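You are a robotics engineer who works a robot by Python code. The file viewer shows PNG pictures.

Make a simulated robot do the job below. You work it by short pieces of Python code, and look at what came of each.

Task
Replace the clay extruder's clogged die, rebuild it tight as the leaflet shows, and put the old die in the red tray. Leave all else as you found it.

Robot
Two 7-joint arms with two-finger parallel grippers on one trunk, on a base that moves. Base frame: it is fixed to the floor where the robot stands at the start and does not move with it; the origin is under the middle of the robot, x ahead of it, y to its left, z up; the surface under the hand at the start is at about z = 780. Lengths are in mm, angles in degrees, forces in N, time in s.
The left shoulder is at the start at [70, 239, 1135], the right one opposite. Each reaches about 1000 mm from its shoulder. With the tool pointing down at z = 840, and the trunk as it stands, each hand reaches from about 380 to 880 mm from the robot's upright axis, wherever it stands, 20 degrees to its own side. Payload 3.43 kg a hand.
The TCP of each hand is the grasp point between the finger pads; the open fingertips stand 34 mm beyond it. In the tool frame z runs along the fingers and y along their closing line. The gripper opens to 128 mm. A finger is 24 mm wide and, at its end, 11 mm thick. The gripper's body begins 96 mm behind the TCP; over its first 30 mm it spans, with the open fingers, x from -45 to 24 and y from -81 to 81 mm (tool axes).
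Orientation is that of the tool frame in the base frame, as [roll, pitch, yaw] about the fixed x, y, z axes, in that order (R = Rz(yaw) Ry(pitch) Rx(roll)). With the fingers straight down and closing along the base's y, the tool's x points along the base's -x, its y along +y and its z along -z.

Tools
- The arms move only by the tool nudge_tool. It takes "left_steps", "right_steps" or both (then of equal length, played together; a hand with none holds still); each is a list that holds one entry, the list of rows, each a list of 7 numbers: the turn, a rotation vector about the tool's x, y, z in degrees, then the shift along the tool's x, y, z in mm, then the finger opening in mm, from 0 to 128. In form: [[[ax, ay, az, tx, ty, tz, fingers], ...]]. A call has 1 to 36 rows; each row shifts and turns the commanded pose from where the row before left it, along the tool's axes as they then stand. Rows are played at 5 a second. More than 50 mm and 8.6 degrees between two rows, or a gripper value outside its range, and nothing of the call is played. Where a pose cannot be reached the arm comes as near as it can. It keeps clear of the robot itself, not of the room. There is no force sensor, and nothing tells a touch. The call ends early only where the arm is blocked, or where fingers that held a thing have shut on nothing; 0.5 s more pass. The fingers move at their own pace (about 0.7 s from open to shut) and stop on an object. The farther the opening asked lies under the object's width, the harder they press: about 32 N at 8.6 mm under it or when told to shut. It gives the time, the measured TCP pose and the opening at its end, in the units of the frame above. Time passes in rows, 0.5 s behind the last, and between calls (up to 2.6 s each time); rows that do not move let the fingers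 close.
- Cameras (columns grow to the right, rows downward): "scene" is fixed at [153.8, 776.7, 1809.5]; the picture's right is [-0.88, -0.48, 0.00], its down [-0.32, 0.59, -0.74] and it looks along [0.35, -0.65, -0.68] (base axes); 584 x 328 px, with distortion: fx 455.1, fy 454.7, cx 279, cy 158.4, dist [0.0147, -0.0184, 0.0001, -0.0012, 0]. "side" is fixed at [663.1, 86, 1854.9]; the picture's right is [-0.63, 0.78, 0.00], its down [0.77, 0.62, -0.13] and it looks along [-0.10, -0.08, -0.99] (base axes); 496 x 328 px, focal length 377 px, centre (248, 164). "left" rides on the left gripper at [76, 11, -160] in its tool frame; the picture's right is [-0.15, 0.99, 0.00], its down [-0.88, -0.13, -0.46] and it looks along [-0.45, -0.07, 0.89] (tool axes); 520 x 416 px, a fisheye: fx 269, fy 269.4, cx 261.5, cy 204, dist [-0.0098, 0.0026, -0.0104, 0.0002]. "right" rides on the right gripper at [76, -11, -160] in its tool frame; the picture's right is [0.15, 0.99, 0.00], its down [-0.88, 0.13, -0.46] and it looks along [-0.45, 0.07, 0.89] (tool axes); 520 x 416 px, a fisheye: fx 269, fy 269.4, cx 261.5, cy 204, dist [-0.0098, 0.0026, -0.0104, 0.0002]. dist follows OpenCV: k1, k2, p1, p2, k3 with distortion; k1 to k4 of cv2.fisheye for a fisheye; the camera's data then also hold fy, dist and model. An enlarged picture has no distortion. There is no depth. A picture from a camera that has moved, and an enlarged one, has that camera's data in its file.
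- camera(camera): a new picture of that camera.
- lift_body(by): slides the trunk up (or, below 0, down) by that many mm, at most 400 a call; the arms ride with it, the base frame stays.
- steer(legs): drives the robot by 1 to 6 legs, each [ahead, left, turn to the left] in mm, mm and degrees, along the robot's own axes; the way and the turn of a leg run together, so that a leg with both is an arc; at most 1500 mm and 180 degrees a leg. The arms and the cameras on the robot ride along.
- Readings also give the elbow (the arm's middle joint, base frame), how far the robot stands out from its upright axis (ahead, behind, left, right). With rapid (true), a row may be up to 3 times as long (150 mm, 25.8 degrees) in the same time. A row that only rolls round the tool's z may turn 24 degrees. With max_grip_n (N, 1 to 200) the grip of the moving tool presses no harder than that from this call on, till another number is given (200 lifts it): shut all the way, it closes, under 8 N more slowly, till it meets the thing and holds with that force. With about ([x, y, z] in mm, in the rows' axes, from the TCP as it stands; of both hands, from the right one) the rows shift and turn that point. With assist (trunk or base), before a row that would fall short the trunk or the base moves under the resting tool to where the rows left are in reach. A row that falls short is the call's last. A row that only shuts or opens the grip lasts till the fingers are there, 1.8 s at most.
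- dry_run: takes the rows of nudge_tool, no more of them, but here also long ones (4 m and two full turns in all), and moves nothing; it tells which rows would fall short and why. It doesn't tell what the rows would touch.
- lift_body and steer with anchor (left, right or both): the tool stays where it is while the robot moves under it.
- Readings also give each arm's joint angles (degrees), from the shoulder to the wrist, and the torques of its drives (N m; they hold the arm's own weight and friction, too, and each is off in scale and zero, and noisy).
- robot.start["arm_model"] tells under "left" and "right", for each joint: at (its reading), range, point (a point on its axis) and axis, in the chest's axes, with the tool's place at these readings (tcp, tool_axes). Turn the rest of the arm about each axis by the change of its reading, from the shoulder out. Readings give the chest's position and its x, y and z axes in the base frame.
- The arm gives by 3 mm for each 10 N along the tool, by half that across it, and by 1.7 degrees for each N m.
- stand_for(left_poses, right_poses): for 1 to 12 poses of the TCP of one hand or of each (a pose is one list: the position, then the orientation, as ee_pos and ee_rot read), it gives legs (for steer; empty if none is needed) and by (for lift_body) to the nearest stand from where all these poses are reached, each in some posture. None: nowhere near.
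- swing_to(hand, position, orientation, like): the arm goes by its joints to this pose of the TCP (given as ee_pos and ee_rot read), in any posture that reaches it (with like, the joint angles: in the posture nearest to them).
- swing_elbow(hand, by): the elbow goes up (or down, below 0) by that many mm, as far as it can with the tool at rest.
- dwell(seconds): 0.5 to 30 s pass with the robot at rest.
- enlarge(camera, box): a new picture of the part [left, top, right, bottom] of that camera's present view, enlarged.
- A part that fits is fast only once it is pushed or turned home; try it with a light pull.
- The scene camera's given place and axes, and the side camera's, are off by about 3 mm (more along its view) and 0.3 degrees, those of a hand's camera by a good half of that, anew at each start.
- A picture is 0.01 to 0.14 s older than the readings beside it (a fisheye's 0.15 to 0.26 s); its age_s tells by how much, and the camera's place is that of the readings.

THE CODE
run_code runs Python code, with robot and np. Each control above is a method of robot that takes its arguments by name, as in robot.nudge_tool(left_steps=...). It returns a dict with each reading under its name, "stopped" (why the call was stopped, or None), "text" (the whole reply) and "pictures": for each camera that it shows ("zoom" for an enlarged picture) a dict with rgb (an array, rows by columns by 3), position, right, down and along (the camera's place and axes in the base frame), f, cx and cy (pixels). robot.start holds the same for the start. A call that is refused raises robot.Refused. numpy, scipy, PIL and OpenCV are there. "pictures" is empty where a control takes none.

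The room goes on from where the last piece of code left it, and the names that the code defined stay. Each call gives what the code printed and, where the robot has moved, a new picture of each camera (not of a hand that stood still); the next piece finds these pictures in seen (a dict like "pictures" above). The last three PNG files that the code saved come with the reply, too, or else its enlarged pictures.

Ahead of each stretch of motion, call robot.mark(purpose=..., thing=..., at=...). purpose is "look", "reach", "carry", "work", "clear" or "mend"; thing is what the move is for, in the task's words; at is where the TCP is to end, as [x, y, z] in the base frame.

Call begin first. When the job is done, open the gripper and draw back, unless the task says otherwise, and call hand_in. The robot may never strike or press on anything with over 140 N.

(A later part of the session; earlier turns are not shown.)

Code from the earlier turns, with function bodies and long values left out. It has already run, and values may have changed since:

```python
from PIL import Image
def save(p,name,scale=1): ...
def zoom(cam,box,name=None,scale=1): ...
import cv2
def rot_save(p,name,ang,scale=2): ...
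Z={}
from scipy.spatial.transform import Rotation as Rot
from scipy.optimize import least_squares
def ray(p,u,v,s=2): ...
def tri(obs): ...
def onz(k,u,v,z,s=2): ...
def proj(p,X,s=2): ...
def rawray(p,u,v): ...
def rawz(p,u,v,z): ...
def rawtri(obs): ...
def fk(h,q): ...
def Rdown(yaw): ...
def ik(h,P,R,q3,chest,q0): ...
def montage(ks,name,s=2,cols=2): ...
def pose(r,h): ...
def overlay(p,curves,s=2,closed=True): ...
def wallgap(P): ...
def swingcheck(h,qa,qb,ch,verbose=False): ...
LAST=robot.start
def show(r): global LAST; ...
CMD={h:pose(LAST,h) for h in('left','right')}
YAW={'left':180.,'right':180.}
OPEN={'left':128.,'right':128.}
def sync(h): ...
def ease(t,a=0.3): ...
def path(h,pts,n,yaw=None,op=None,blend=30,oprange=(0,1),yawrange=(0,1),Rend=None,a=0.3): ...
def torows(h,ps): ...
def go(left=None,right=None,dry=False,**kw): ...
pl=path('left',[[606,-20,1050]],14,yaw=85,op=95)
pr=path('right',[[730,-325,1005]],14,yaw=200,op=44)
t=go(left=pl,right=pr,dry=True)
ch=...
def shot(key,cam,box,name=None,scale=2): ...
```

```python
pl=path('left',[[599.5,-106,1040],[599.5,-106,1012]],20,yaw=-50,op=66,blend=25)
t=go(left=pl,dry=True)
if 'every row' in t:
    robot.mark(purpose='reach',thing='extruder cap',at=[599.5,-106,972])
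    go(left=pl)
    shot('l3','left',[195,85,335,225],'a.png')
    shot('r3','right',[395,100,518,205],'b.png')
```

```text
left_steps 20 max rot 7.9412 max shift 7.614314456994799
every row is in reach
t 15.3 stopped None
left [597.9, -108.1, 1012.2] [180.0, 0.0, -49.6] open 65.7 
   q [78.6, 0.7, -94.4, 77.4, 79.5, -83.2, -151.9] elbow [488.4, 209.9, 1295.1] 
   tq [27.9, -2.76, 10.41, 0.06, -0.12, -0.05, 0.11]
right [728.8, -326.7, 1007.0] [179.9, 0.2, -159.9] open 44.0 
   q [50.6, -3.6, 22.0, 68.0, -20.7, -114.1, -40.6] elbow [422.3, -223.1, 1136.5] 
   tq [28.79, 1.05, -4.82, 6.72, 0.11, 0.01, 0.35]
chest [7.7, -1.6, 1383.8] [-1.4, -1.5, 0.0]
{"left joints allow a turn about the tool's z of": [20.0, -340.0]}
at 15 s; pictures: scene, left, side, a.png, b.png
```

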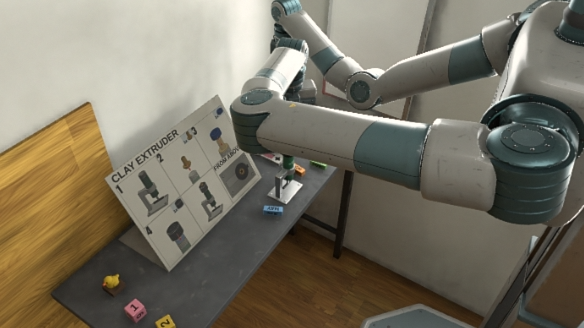

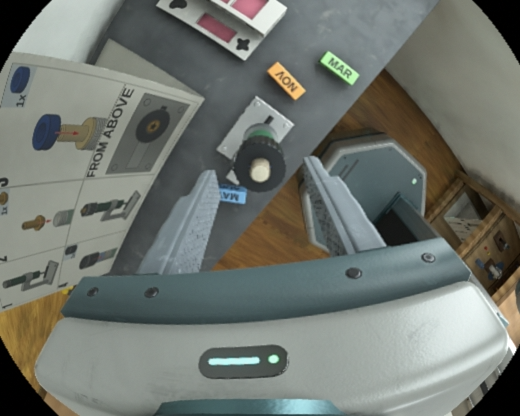

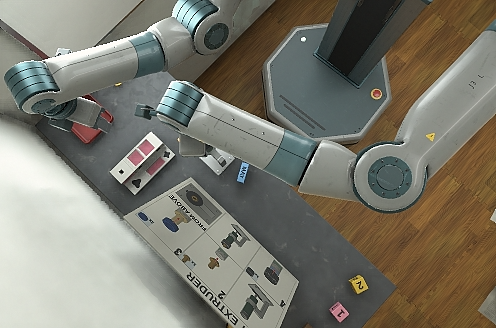

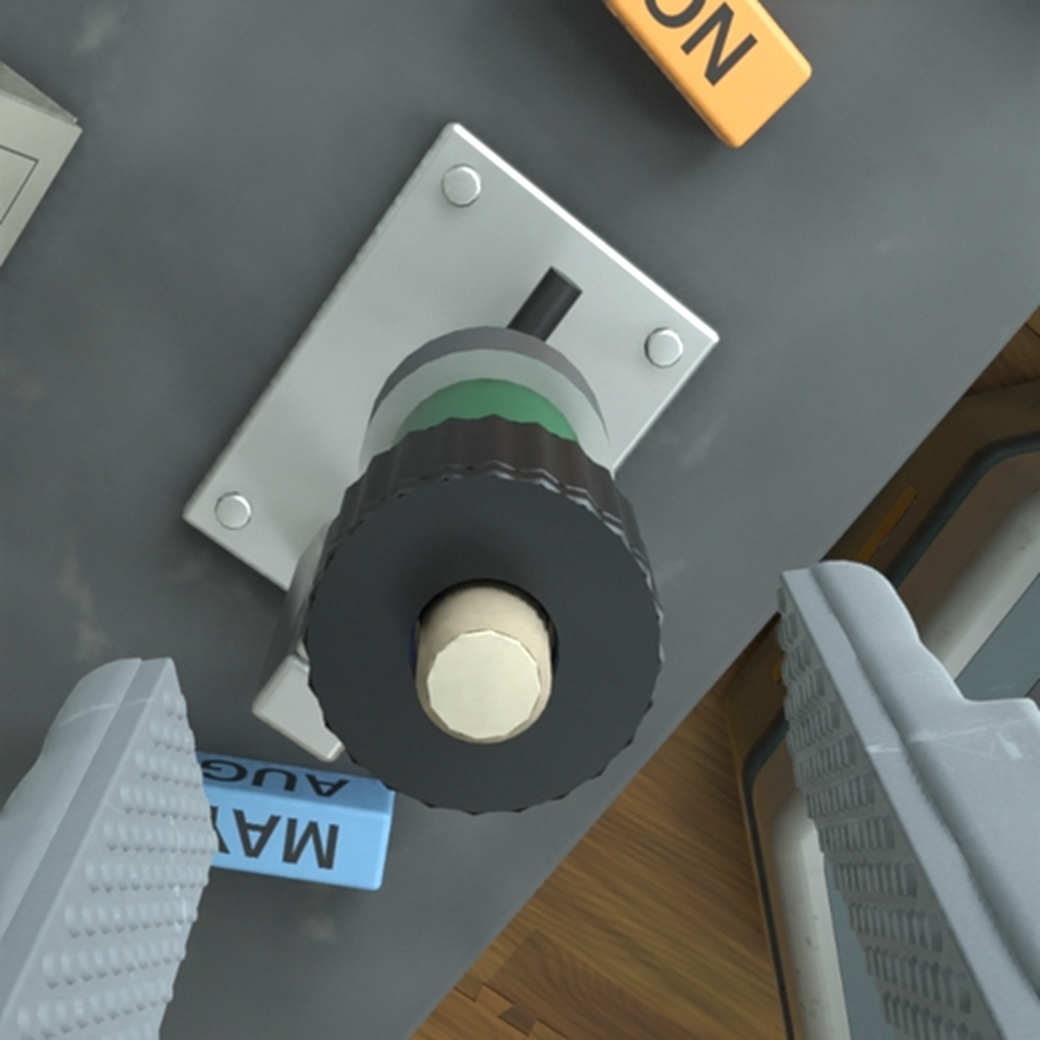

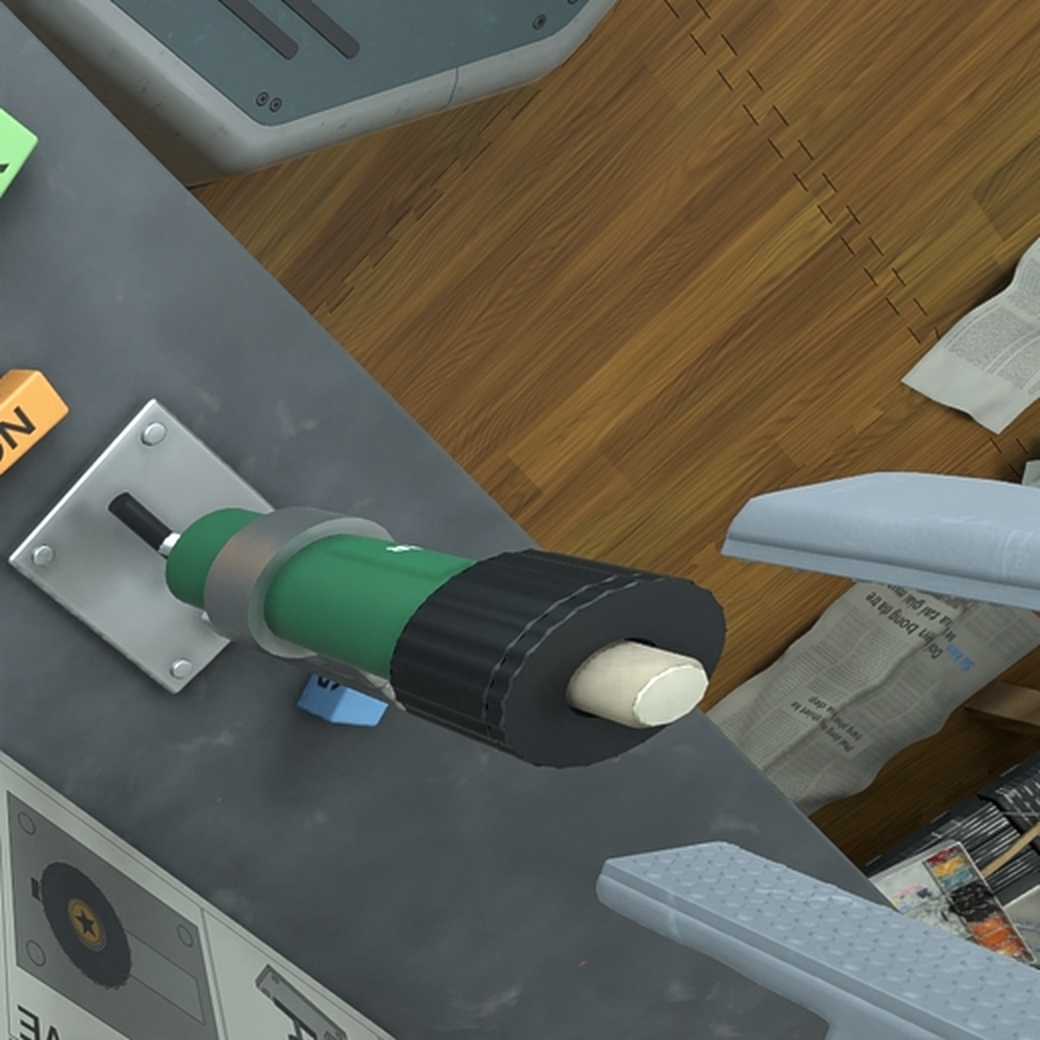

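```python
OBS={'tip':[('sc_cap',573,54),('r_cap',761,734),('l_cap',267,707),('s_cap',451,208),('l2',585,925),('r2',756,715),('l3',483,684)],
'cap':[('sc_cap',573,83),('r_cap',710,712),('l_cap',311,682),('s_cap',460,220),('l2',581,872),('l3',485,645)],
'new':[('sc_die',798,334),('r_die',509,568),('s_die',548,96)],
'b1':[('sc_cap',539,572),('r_cap',457,496),('l_cap',887,385),('s_cap',786,433),('l2',378,165)],
'b2':[('sc_cap',415,511),('l_cap',927,574),('s_cap',636,589),('l2',648,125),('r2',209,688),('l3',233,511)],
'b3':[('sc_cap',663,430),('r_cap',196,426),('l_cap',592,404),('r2',177,423),('l3',663,348)],
'b4':[('r_cap',107,606),('s_cap',392,356),('l2',691,520),('r2',51,560),('l3',462,187)],
'post':[('sc_cap',486,355),('l_cap',768,556),('s_cap',671,448),('l2',522,310)]}
k=2/1.5
FO=[('lf1',1,-1,127.8,521*k,257*k),('lf1',-1,-1,127.8,581*k,462*k),('lf2',1,1,127.8,178*k,212*k),('lf2',-1,1,127.8,180*k,425*k),
('rf1',1,-1,128.1,581*k,214*k),('rf1',-1,-1,128.1,582*k,428*k),('rf2',1,1,128.1,225*k,223*k),('rf2',-1,1,128.1,165*k,418*k),
('l3',1,-1,65.7,171,657),('l3',1,1,65.7,781,571)]
cams=['scene','side','left','right']
def corr(p,e):
    A=np.array([p['right'],p['down'],p['along']]).T
    A2=A@Rot.from_rotvec(np.radians(e[3:])).as_matrix()
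    q=dict(p);q['position']=p['position']+A@e[:3];q['right'],q['down'],q['along']=A2.T;return q
def BA():
    names=list(OBS);views=sorted({o[0] for v in OBS.values() for o in v if Z[o[0]]['cam'] in('left','right')})
    x0=np.r_[np.zeros(24),np.concatenate([tri(OBS[n])[0] for n in names]),np.zeros(6*len(views)),[12,0.7,34]]
    def unpack(x):
        return dict(zip(cams,x[:24].reshape(4,6))),dict(zip(names,x[24:24+3*len(names)].reshape(-1,3))),dict(zip(views,x[24+3*len(names):-3].reshape(-1,6))),x[-3:]
    def f(x):
        E,X,V,F=unpack(x);r=[]
        for c in cams: r+=list(E[c]/(np.array([3,3,5,.3,.3,.3])*(1 if c in cams[:2] else .6)))
        for v in views: r+=list(V[v]/np.array([.3,.3,.3,.07,.07,.07]))
        r+=list((F-[12,.7,34])/[.3,.5,.5])
        C={}
        for n in names:
            for k,u,v in OBS[n]:
                if k not in C: C[k]=corr(Z[k],E[Z[k]['cam']]+V.get(k,0))
                r+=list((proj(C[k],X[n])-[u,v])/1.5)
        for k,sx,sy,o,u,v in FO:
            P,R=Z[k]['tool'];r+=list((proj(corr(Z[k],E[Z[k]['cam']]),P+R@[sx*F[0],sy*(o/2+F[1]),F[2]])-[u,v])/3)
        return np.array(r)
    s=least_squares(f,x0);E,X,V,F=unpack(s.x);sd=unpack(np.sqrt(np.diag(np.linalg.inv(s.jac.T@s.jac))))
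    print('chi2',2*s.cost,len(s.fun)-len(x0),'finger',F)
    for c in cams: print(c,E[c],sd[0][c])
    for n in names: print(n,X[n],sd[1][n])
    for v in views: print(v,V[v])
    return E,X,V
E,X,V=BA()
def C(k):
    p=Z[k] if isinstance(k,str) else k
    return corr(p,E[p['cam']]+(V.get(k,0) if isinstance(k,str) else 0))
def circ(c,r,n=60):
    a=np.linspace(0,2*np.pi,n,endpoint=False);return np.array(c,float)+np.c_[r*np.cos(a),r*np.sin(a),0*a]
c=X['cap']
cs=[circ(c,21.5),circ(c-[0,0,25],21.5),circ(c,9),circ(X['tip'],6.5)]
Image.fromarray(overlay(C('l3'),cs)).save('a.png');Image.fromarray(overlay(C('r2'),cs)).save('b.png')
```

```text
chi2 87.90334044124175 78 finger [11.98  0.58 33.86]
scene [-0.09 -0.08  0.24  0.07  0.22 -0.15] [2.2  2.55 3.58 0.11 0.09 0.13]
side [-0.09  0.8  -1.57 -0.08 -0.12  0.16] [1.53 1.56 2.29 0.09 0.09 0.12]
left [ 0.86 -0.4   3.74  0.32  0.04  0.07] [0.29 0.34 0.83 0.07 0.07 0.07]
right [ 3.06 -0.72  0.46  0.07 -0.27 -0.22] [0.48 0.4  0.78 0.09 0.11 0.07]
tip [ 599.07 -106.99  967.72] [0.27 0.32 0.77]
cap [ 598.86 -107.2   954.81] [0.28 0.33 0.79]
new [ 606.25 -457.87  812.1 ] [0.68 0.9  1.8 ]
b1 [577.71 -49.07 784.04] [0.38 0.41 1.16]
b2 [629.65 -53.43 784.24] [0.37 0.39 1.14]
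b3 [ 570.68 -130.58  784.08] [0.39 0.41 1.09]
b4 [ 622.38 -135.3   784.27] [0.38 0.4  1.14]
post [603.28 -55.92 871.02] [0.33 0.45 1.19]
l2 [ 0.15  0.07 -0.14  0.05  0.06 -0.01]
l3 [ 0.01  0.44  0.04 -0.09  0.03 -0.  ]
l_cap [-0.12  0.08 -0.01 -0.04 -0.06 -0.03]
r2 [-0.19 -0.23  0.31  0.07 -0.09 -0.05]
r_cap [ 0.    0.   -0.02 -0.03 -0.01 -0.  ]
r_die [ 0.01 -0.01 -0.    0.    0.    0.  ]
at 15 s; pictures: a.png, b.png
```

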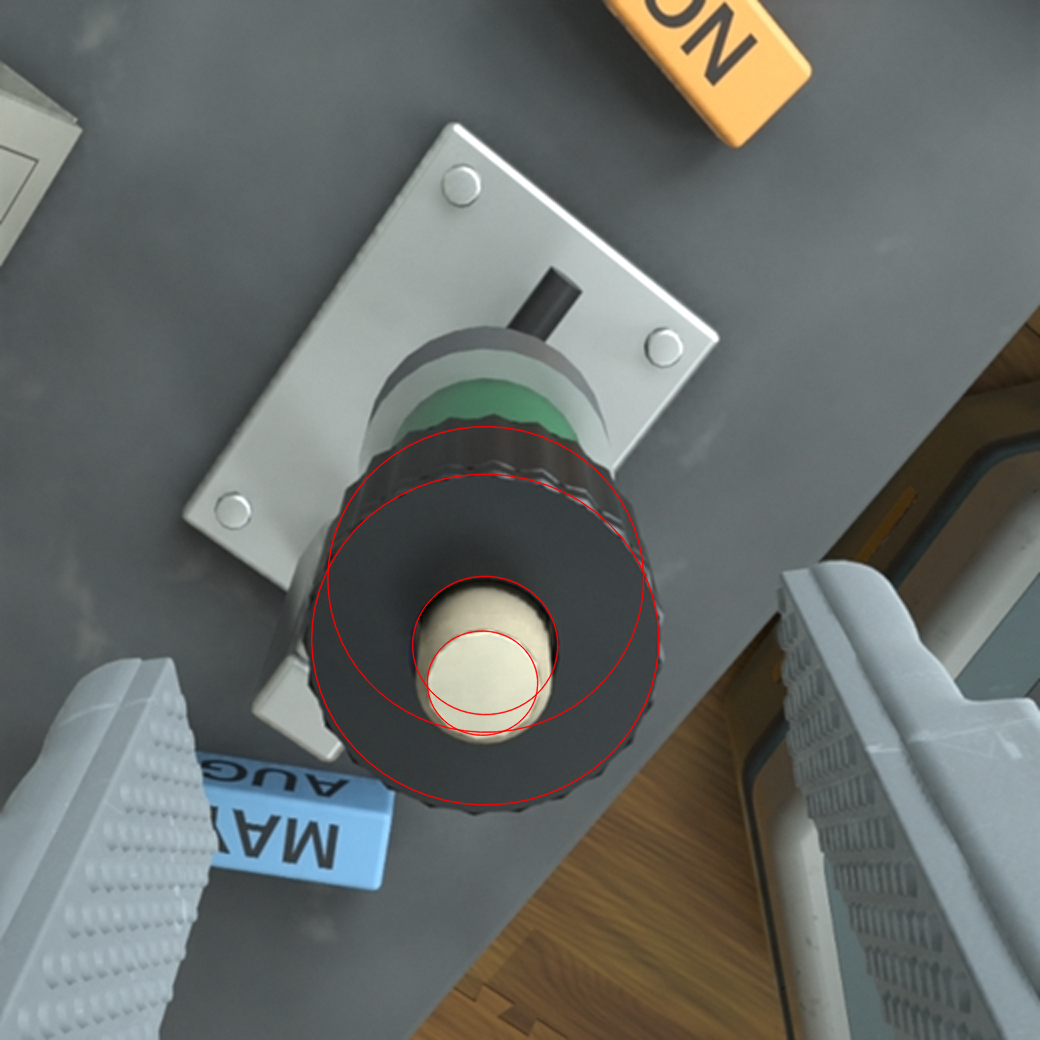

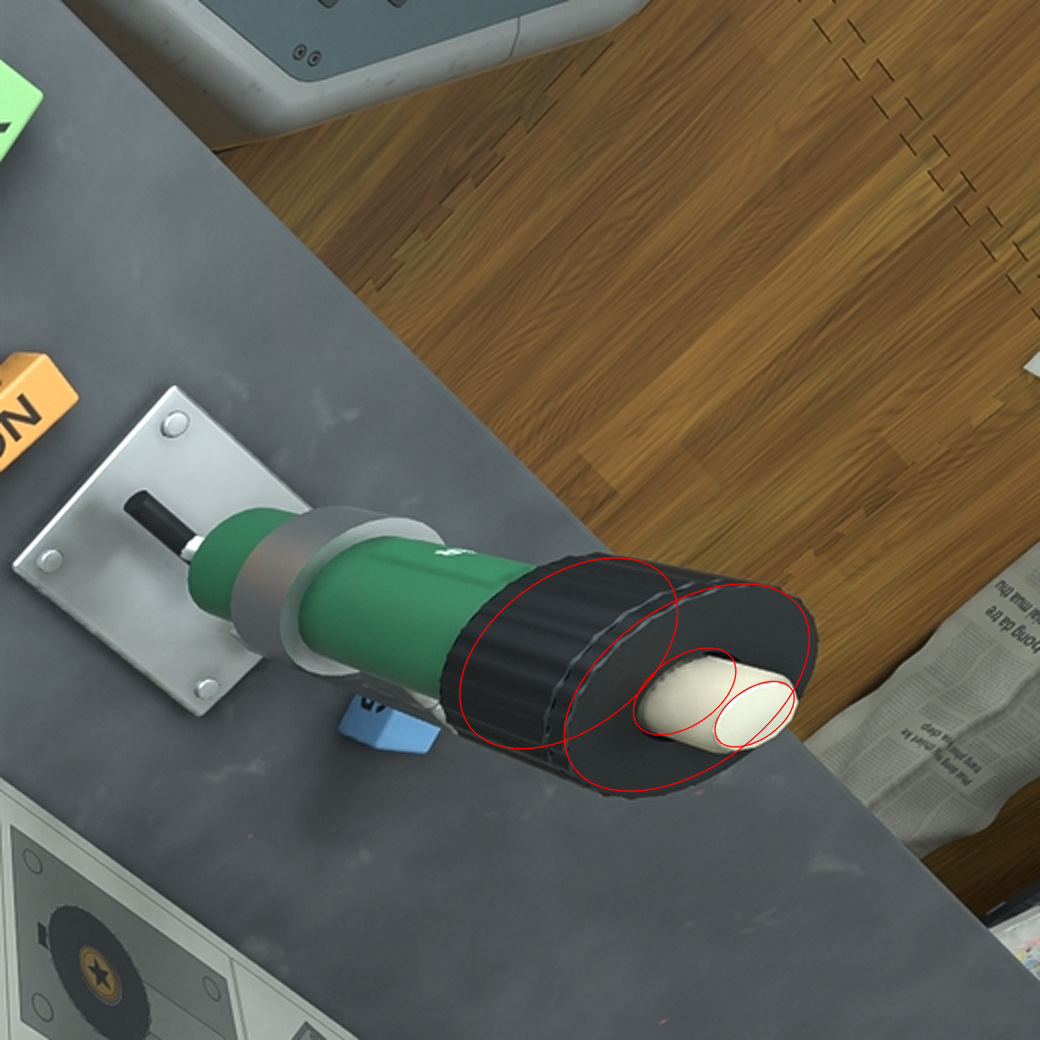

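```python
AX=np.array([599.0,-107.1])
def hold(h,op,n=1):
    return [(CMD[h][0],CMD[h][1],float(op),YAW[h])]*n
def grip(ps,op,n=1):
    return ps+[(ps[-1][0],ps[-1][1],float(op),ps[-1][3])]*n
sync('left');YAW['left']=-49.6
robot.mark(purpose='reach',thing='extruder cap',at=[*AX,965])
pl=grip(path('left',[[*AX,965]],6,yaw=-56,op=56),30)
go(left=pl)
shot('l4','left',[185,120,335,270],'a.png')
shot('r4','right',[430,125,518,213],'b.png')
```

```text
t 17.5 stopped None
left [599.4, -107.4, 965.8] [-179.8, 0.2, -56.4] open 42.6 
   q [75.9, -0.4, -97.6, 73.7, 78.0, -79.1, -160.1] elbow [484.1, 204.1, 1274.0] 
   tq [29.45, -3.28, 10.59, 0.48, -0.47, 0.03, 0.19]
right [728.8, -326.8, 1007.0] [179.9, 0.2, -159.9] open 44.0 
   q [50.6, -3.6, 21.9, 68.1, -20.7, -114.2, -40.7] elbow [422.3, -223.1, 1136.5] 
   tq [29.12, 1.32, -4.48, 6.67, 0.17, 0.06, 0.33]
chest [5.6, -0.8, 1383.8] [-1.4, -1.5, 0.0]
{"left joints allow a turn about the tool's z of": [10.0, -360.0]}
at 18 s; pictures: scene, left, side, a.png, b.png
```

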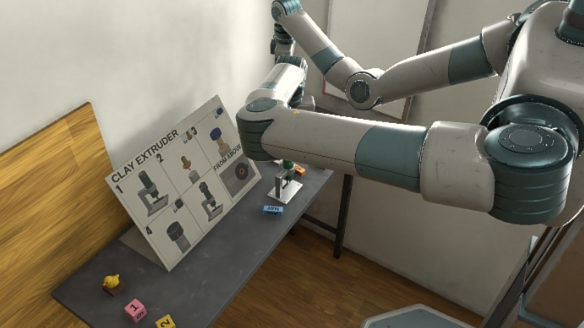

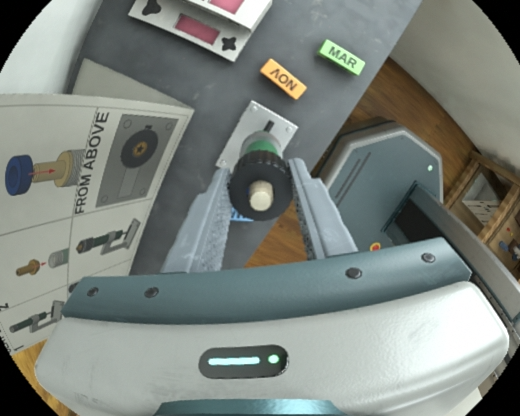

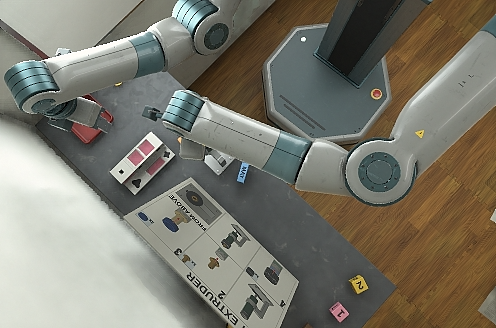

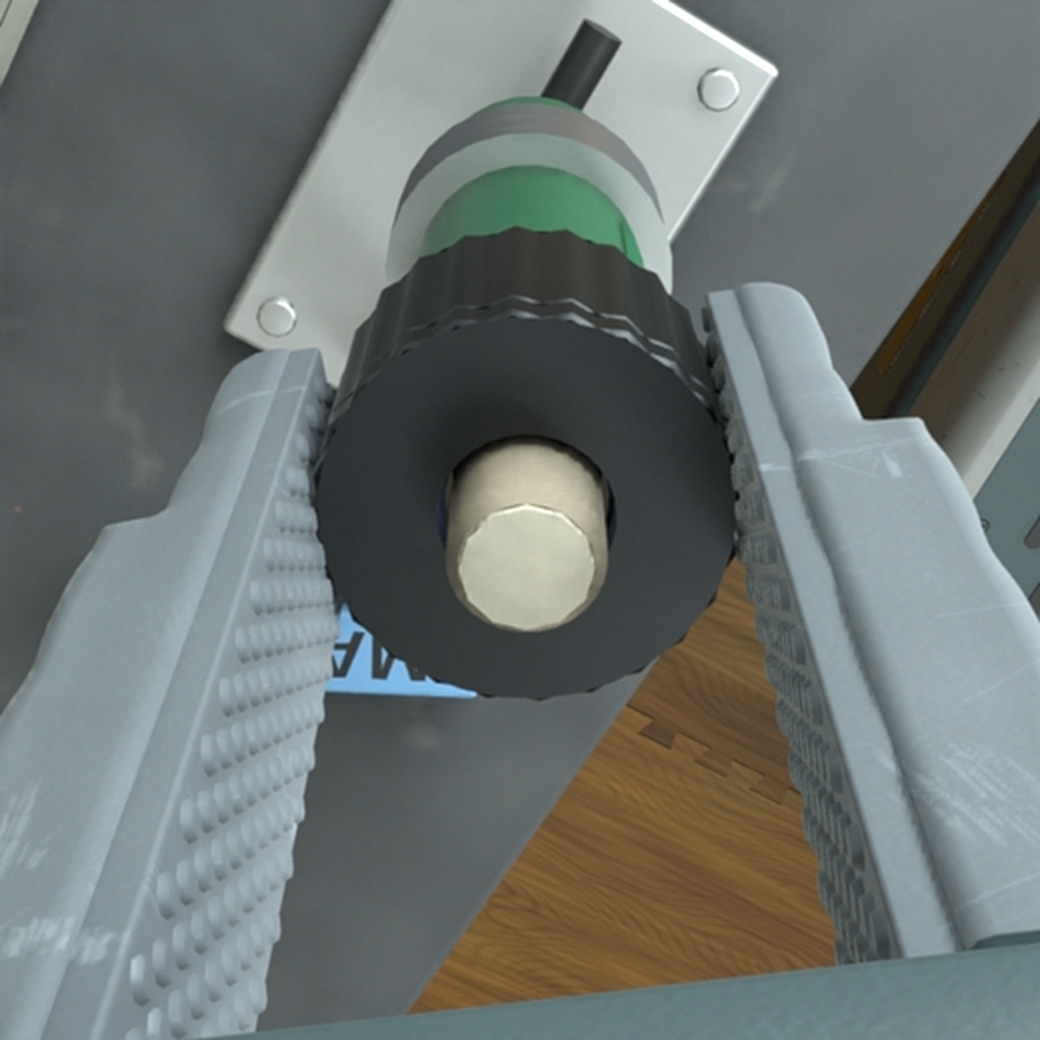

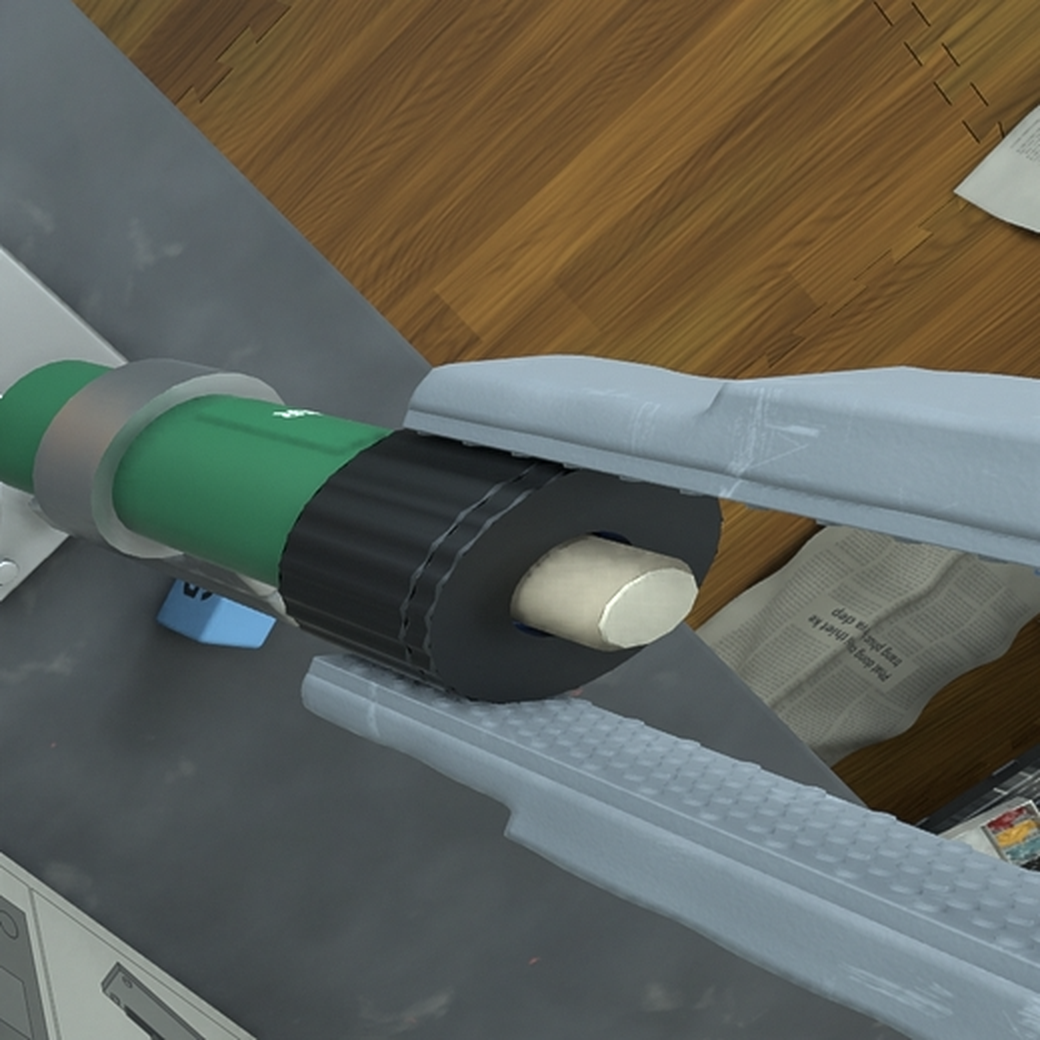

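```python
robot.mark(purpose='work',thing='extruder cap',at=[*AX,967])
pl=path('left',[[*AX,966.5]],20,yaw=84)
t=go(left=pl,dry=True)
if 'every row' in t:
    go(left=pl)
    shot('l5','left',[185,120,335,270]);shot('r5','right',[430,125,518,213])
    montage(['l4','l5','r4','r5'],'a.png',1.5)
```

```text
left_steps 20 max rot 8.2353 max shift 0.1071
every row is in reach
t 21.9 stopped None
left [600.6, -106.7, 965.4] [-179.9, 0.1, 83.9] open 42.5 
   q [68.4, 0.2, -85.7, 74.0, 67.9, -87.8, -22.7] elbow [468.9, 207.3, 1227.5] 
   tq [29.96, -3.95, 11.95, 1.08, -1.13, 0.8, 0.17]
right [728.6, -326.6, 1007.3] [179.9, 0.2, -159.9] open 44.0 
   q [50.6, -3.6, 22.0, 67.9, -20.7, -114.0, -40.6] elbow [419.7, -227.2, 1135.4] 
   tq [28.28, 1.49, -4.51, 7.52, 0.16, 0.02, 0.35]
chest [6.2, -0.3, 1385.2] [-1.4, -1.5, 0.0]
{"left joints allow a turn about the tool's z of": [150.0, -220.0]}
at 22 s; pictures: scene, left, side, a.png
```

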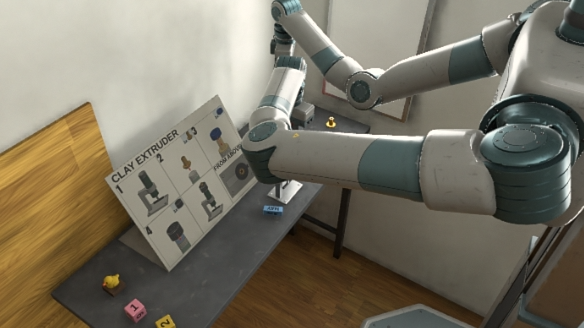

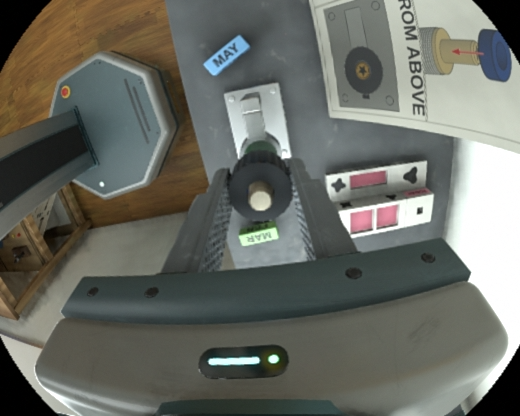

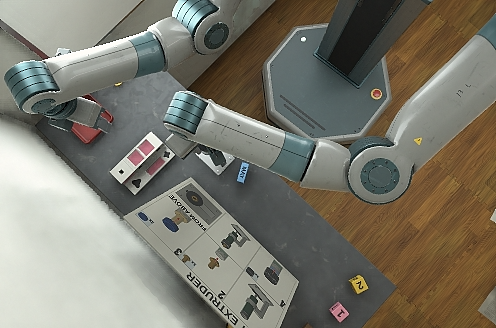

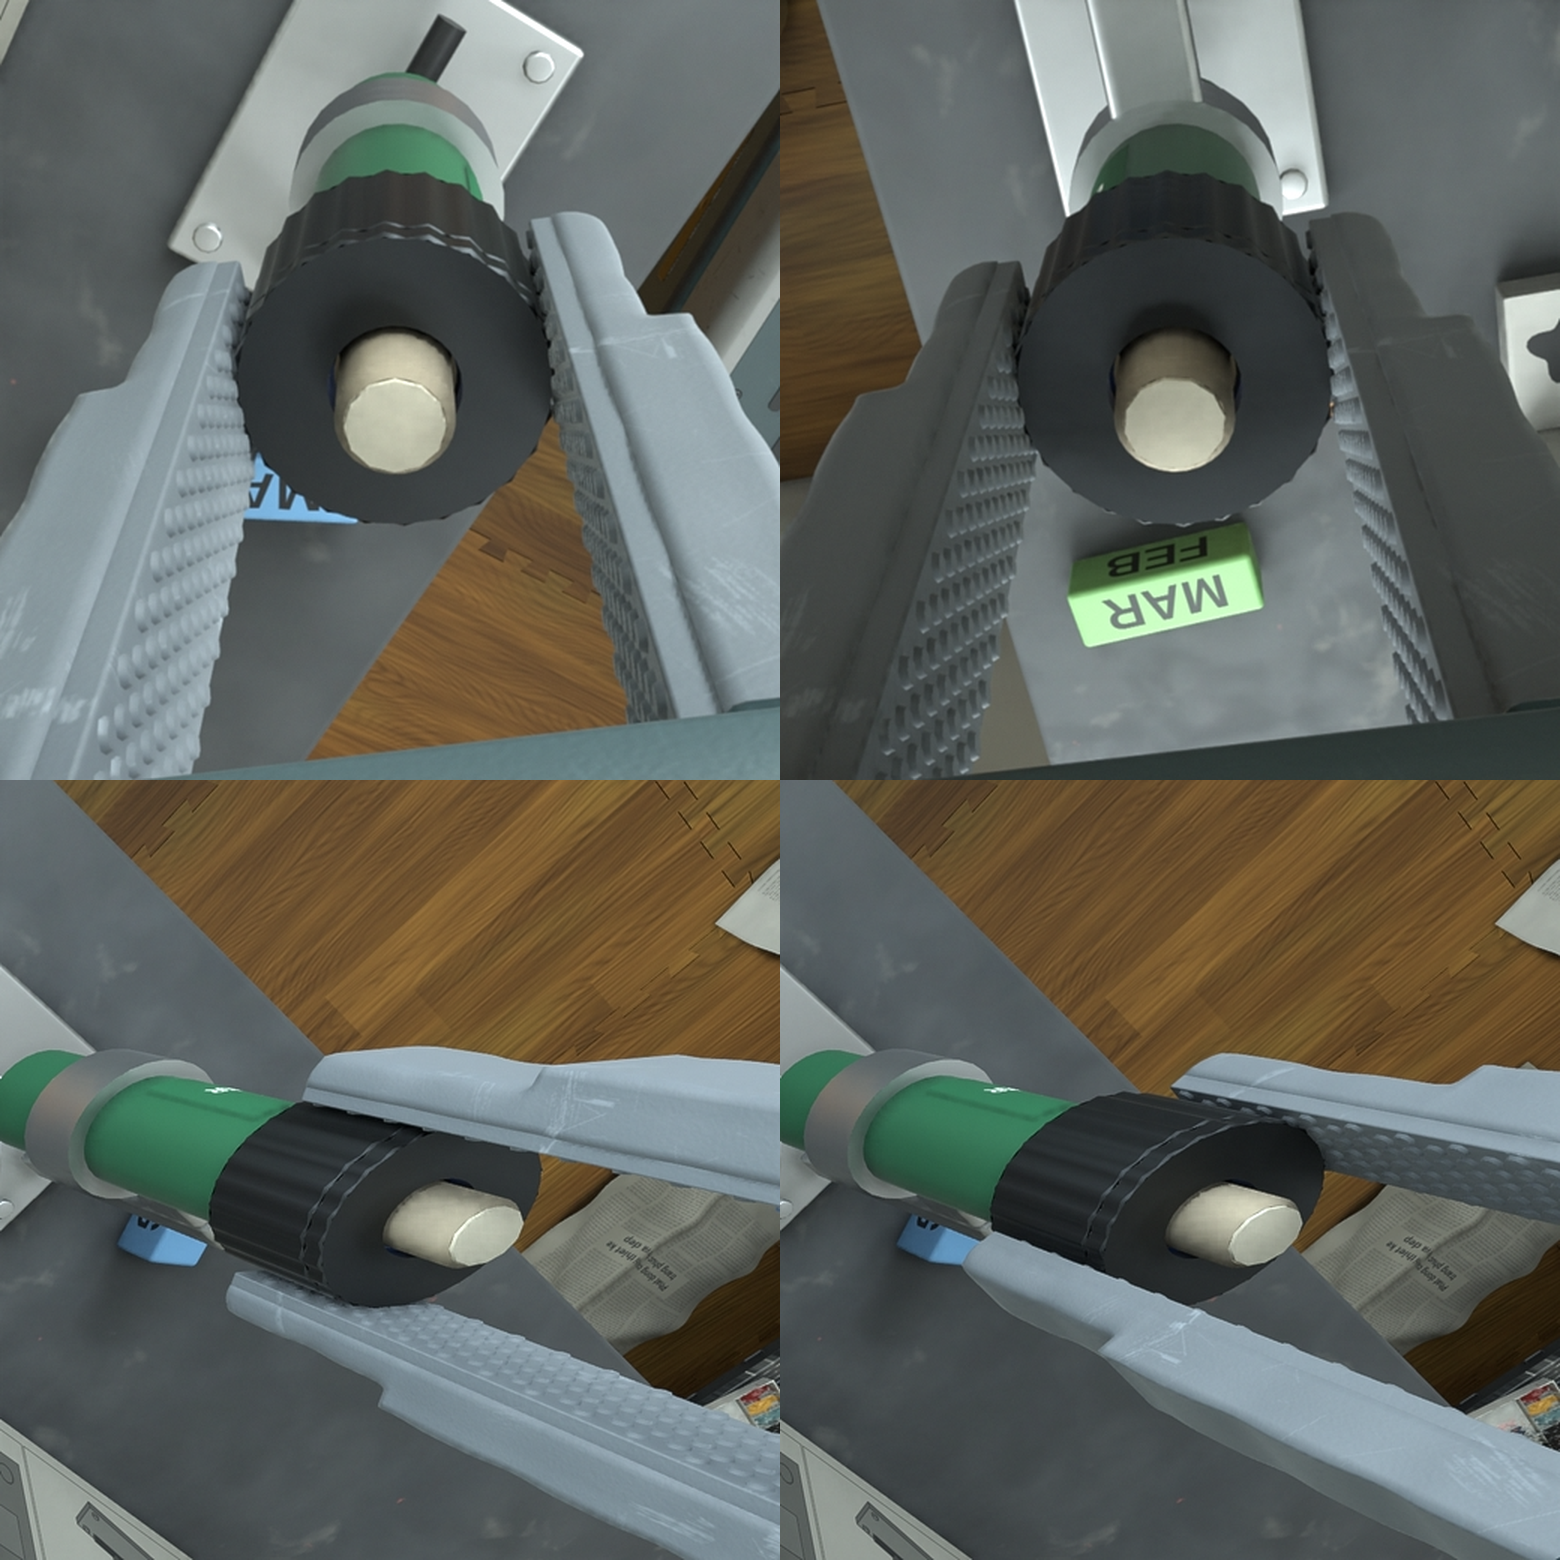

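```python
from scipy.ndimage import map_coordinates, gaussian_filter, gaussian_filter1d
def sample(p,Xs):
    uv=proj(p,Xs,1)-0.5;im=p['rgb'].astype(float)
    return np.stack([map_coordinates(im[...,c],[uv[...,1],uv[...,0]],order=1,mode='nearest') for c in range(3)],-1)
def shift(a,b,box):
    l,t,r,bm=box;A=cv2.cvtColor(a['rgb'].astype('uint8'),cv2.COLOR_RGB2GRAY).astype('float32');B=cv2.cvtColor(b['rgb'].astype('uint8'),cv2.COLOR_RGB2GRAY).astype('float32')
    W=np.array([[1,0,l],[0,1,t]],'float32');_,W=cv2.findTransformECC(A[t:bm,l:r],B,W,cv2.MOTION_TRANSLATION,(3,100,1e-5),None,3)
    return W[:,2]-[l,t]
def capbottom(k):
    s=shift(Z['r4'],Z[k],(10,170,120,290))
    p=dict(C('r4'));p['rgb']=Z[k]['rgb'];p['cx']+=s[0];p['cy']+=s[1]
    az=np.arctan2(*(p['position'][:2]-AX)[::-1]);zs=np.arange(918,945,.05);out=[]
    for a in az+np.radians(np.arange(-30,30,1.)):
        g=sample(p,np.c_[np.full(len(zs),AX[0]+22*np.cos(a)),np.full(len(zs),AX[1]+22*np.sin(a)),zs])[:,1]
        out.append(zs[np.argmin(gaussian_filter1d(g,6,order=1))])
    return round(float(np.mean(out)),2),s
print(capbottom('r4'),capbottom('r5'))
def ribs(k,z=955.3,ref='l4'):
    p=dict(C(ref));p['rgb']=Z[k]['rgb'];a=np.radians(np.arange(0,360,.25)-56.4-90);r=np.arange(18,34,.08)
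    Xs=np.stack([AX[0]+r[:,None]*np.cos(a),AX[1]+r[:,None]*np.sin(a),np.full((len(r),len(a)),z)],-1)
    return np.clip((sample(p,Xs)/255)**.6*300,0,255).astype('uint8')
Image.fromarray(np.vstack([ribs('l4'),ribs('l5')])).save('a.png')
```

```text
(924.84, array([-0.03,  0.  ])) (925.56, array([-0.56, -0.06]))
at 22 s; pictures: a.png
```

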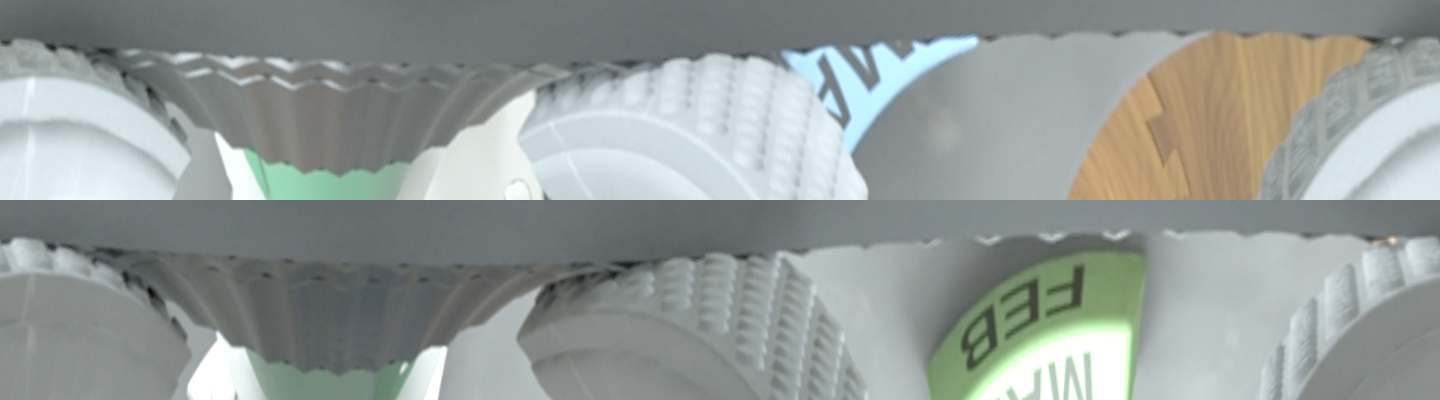

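```python
robot.mark(purpose='work',thing='extruder cap',at=[*AX,968])
def roll(h,dyaw,dz,n,op=None,oprange=(0,1),a=0.2):
    P,R=CMD[h];o0=OPEN[h];o1=o0 if op is None else op;out=[]
    for i in range(1,n+1):
        e=float(ease(i/n,a));o=o0+(o1-o0)*np.clip((i/n-oprange[0])/(oprange[1]-oprange[0]),0,1)
        out.append((P+R[:,2]*-dz*e,R@Rot.from_euler('z',-dyaw*e,degrees=True).as_matrix(),float(o),YAW[h]+dyaw*e))
    return out
pl=roll('left',184,2.3,13)
t=go(left=pl,dry=True)
if 'every row' in t:
    try: go(left=pl)
    except robot.Refused as e:
        print('refused',e);go(left=roll('left',184,2.3,25,a=0.12))
    shot('l6','left',[185,120,335,270]);shot('r6','right',[430,125,518,213])
    montage(['l6','r6'],'a.png',1.5);print(capbottom('r6'))
```

```text
left_steps 13 max rot 17.6923 max shift 0.2212
every row is in reach
t 24.8 stopped None
left [598.6, -108.4, 966.7] [180.0, -0.3, -92.5] open 42.5 
   q [52.8, -4.7, -59.7, 74.2, 43.4, -104.9, 149.4] elbow [417.7, 173.8, 1140.5] 
   tq [29.56, -4.8, 9.45, 4.19, -1.9, -0.76, 0.15]
right [728.5, -327.3, 1007.2] [179.8, 0.2, -159.9] open 44.0 
   q [50.6, -3.7, 21.9, 67.9, -20.7, -114.1, -40.6] elbow [421.9, -224.4, 1134.8] 
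   tq [28.71, 0.56, -4.86, 6.76, 0.19, 0.03, 0.39]
chest [6.7, -2.4, 1384.4] [-1.4, -1.5, 0.0]
{"left joints allow a turn about the tool's z of": [330.0, -40.0]}
(926.82, array([0.56, 0.27]))
at 25 s; pictures: scene, left, side, a.png
```

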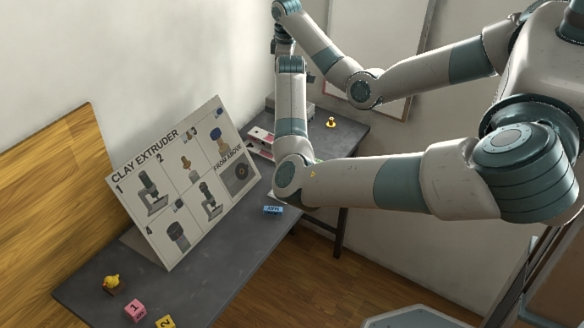

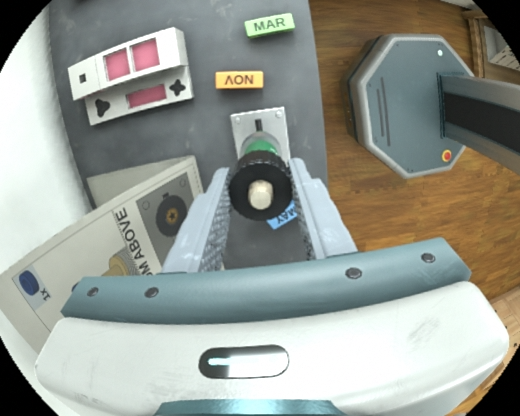

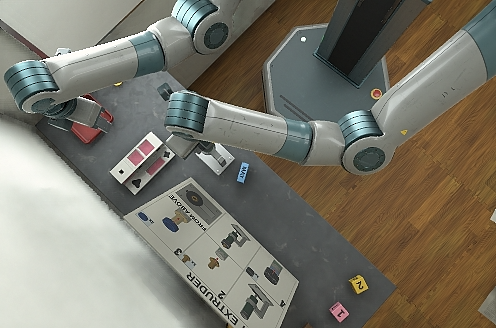

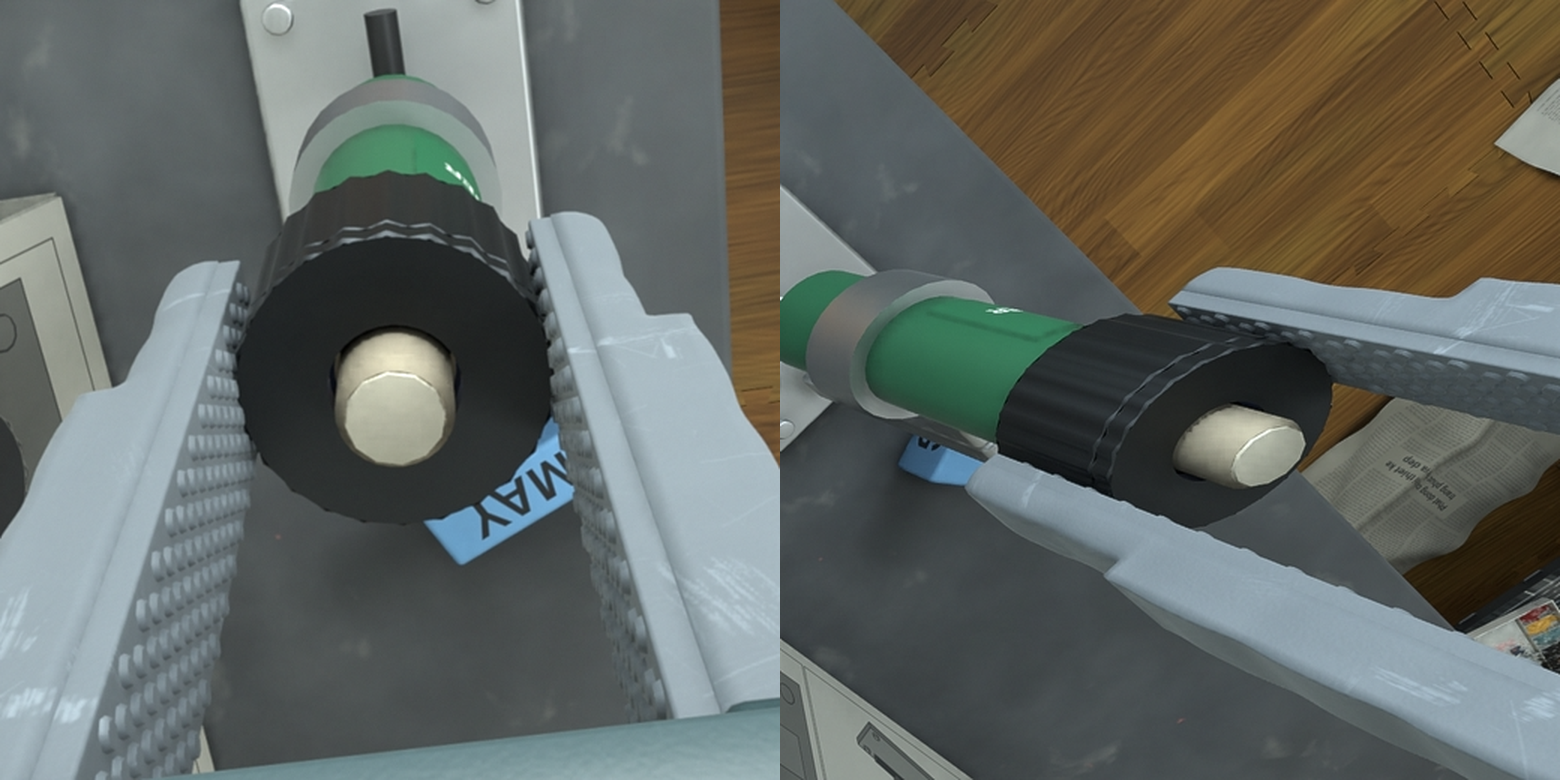

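```python
robot.mark(purpose='work',thing='extruder cap',at=[*AX,970])
go(left=roll('left',15,2.5,2))
shot('l7','left',[185,120,335,270]);shot('r7','right',[430,125,518,213])
montage(['l7','r7'],'a.png',1.2);print(capbottom('r7'),CMD['left'][0])
```

```text
t 25.7 stopped None
left [598.8, -108.4, 966.8] [-179.9, -0.3, -77.0] open 42.5 
   q [50.9, -5.8, -56.4, 74.5, 39.7, -106.7, 162.7] elbow [410.5, 170.7, 1131.2] 
   tq [30.26, -6.39, 9.69, 6.6, -1.49, -1.18, 0.17]
right [729.3, -327.3, 1007.4] [179.8, 0.2, -159.9] open 44.0 
   q [50.6, -3.7, 21.9, 68.0, -20.7, -114.1, -40.6] elbow [421.9, -224.4, 1134.8] 
   tq [28.29, 0.56, -4.51, 7.1, 0.2, -0.04, 0.29]
chest [6.7, -2.1, 1384.1] [-1.4, -1.5, 0.0]
{"left joints allow a turn about the tool's z of": [350.0, -20.0]}
(927.07, array([ 1.53, -0.03])) [ 599.  -107.1  971.3]
at 26 s; pictures: scene, left, side, a.png
```

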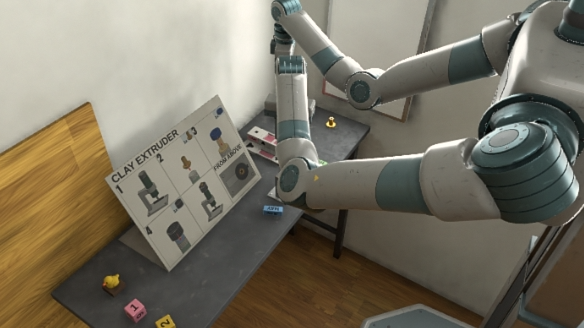

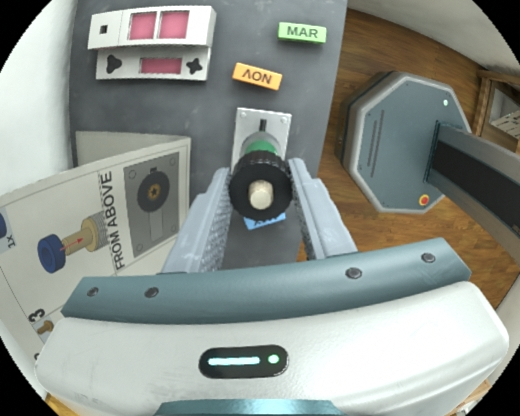

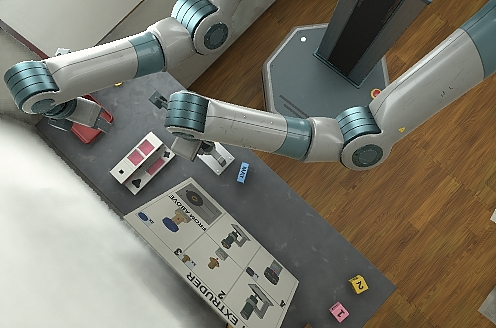

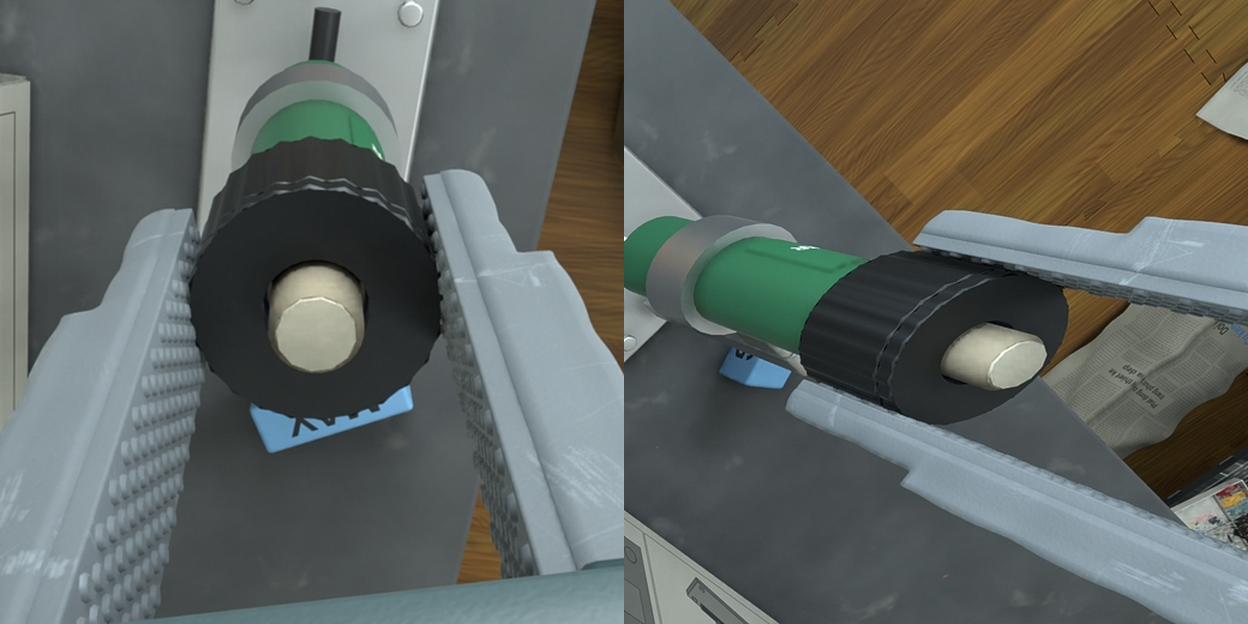

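```python
robot.mark(purpose='work',thing='extruder cap',at=[*AX,967.3])
def chain(h,*fs):
    s=(CMD[h],OPEN[h],YAW[h]);out=[]
    for f in fs:
        ps=f();out+=ps;CMD[h]=ps[-1][:2];OPEN[h]=ps[-1][2];YAW[h]=ps[-1][3]
    CMD[h],OPEN[h],YAW[h]=s;return out
pl=chain('left',lambda:roll('left',0,-4,1),lambda:hold('left',56),lambda:roll('left',-330,0,17,a=0.15))
t=go(left=pl,dry=True)
if 'every row' in t:
    go(left=pl)
    shot('l8','left',[185,120,335,270]);shot('r8','right',[430,125,518,213])
    montage(['l8','r8'],'a.png',1.2);print(capbottom('r8'),CMD['left'][0])
```

```text
left_steps 19 max rot 22.8374 max shift 4.0
every row is in reach
t 30.3 stopped None
left [602.2, -106.9, 967.8] [-179.9, 0.0, -47.1] open 56.8 
   q [75.3, -0.1, -96.3, 74.1, 76.9, -80.2, -151.0] elbow [484.3, 205.7, 1270.0] 
   tq [27.57, -4.75, 9.82, 0.41, -0.14, -0.11, 0.17]
right [729.1, -326.9, 1007.5] [179.9, 0.2, -159.9] open 44.0 
   q [50.6, -3.6, 21.9, 68.1, -20.7, -114.1, -40.7] elbow [421.9, -224.4, 1134.8] 
   tq [28.75, 0.91, -4.28, 6.74, 0.11, 0.05, 0.36]
chest [7.0, -0.6, 1383.4] [-1.4, -1.5, 0.0]
{"left joints allow a turn about the tool's z of": [20.0, -350.0]}
(926.69, array([-0.16, -0.12])) [ 599.  -107.1  967.3]
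at 30 s; pictures: scene, left, side, a.png
```

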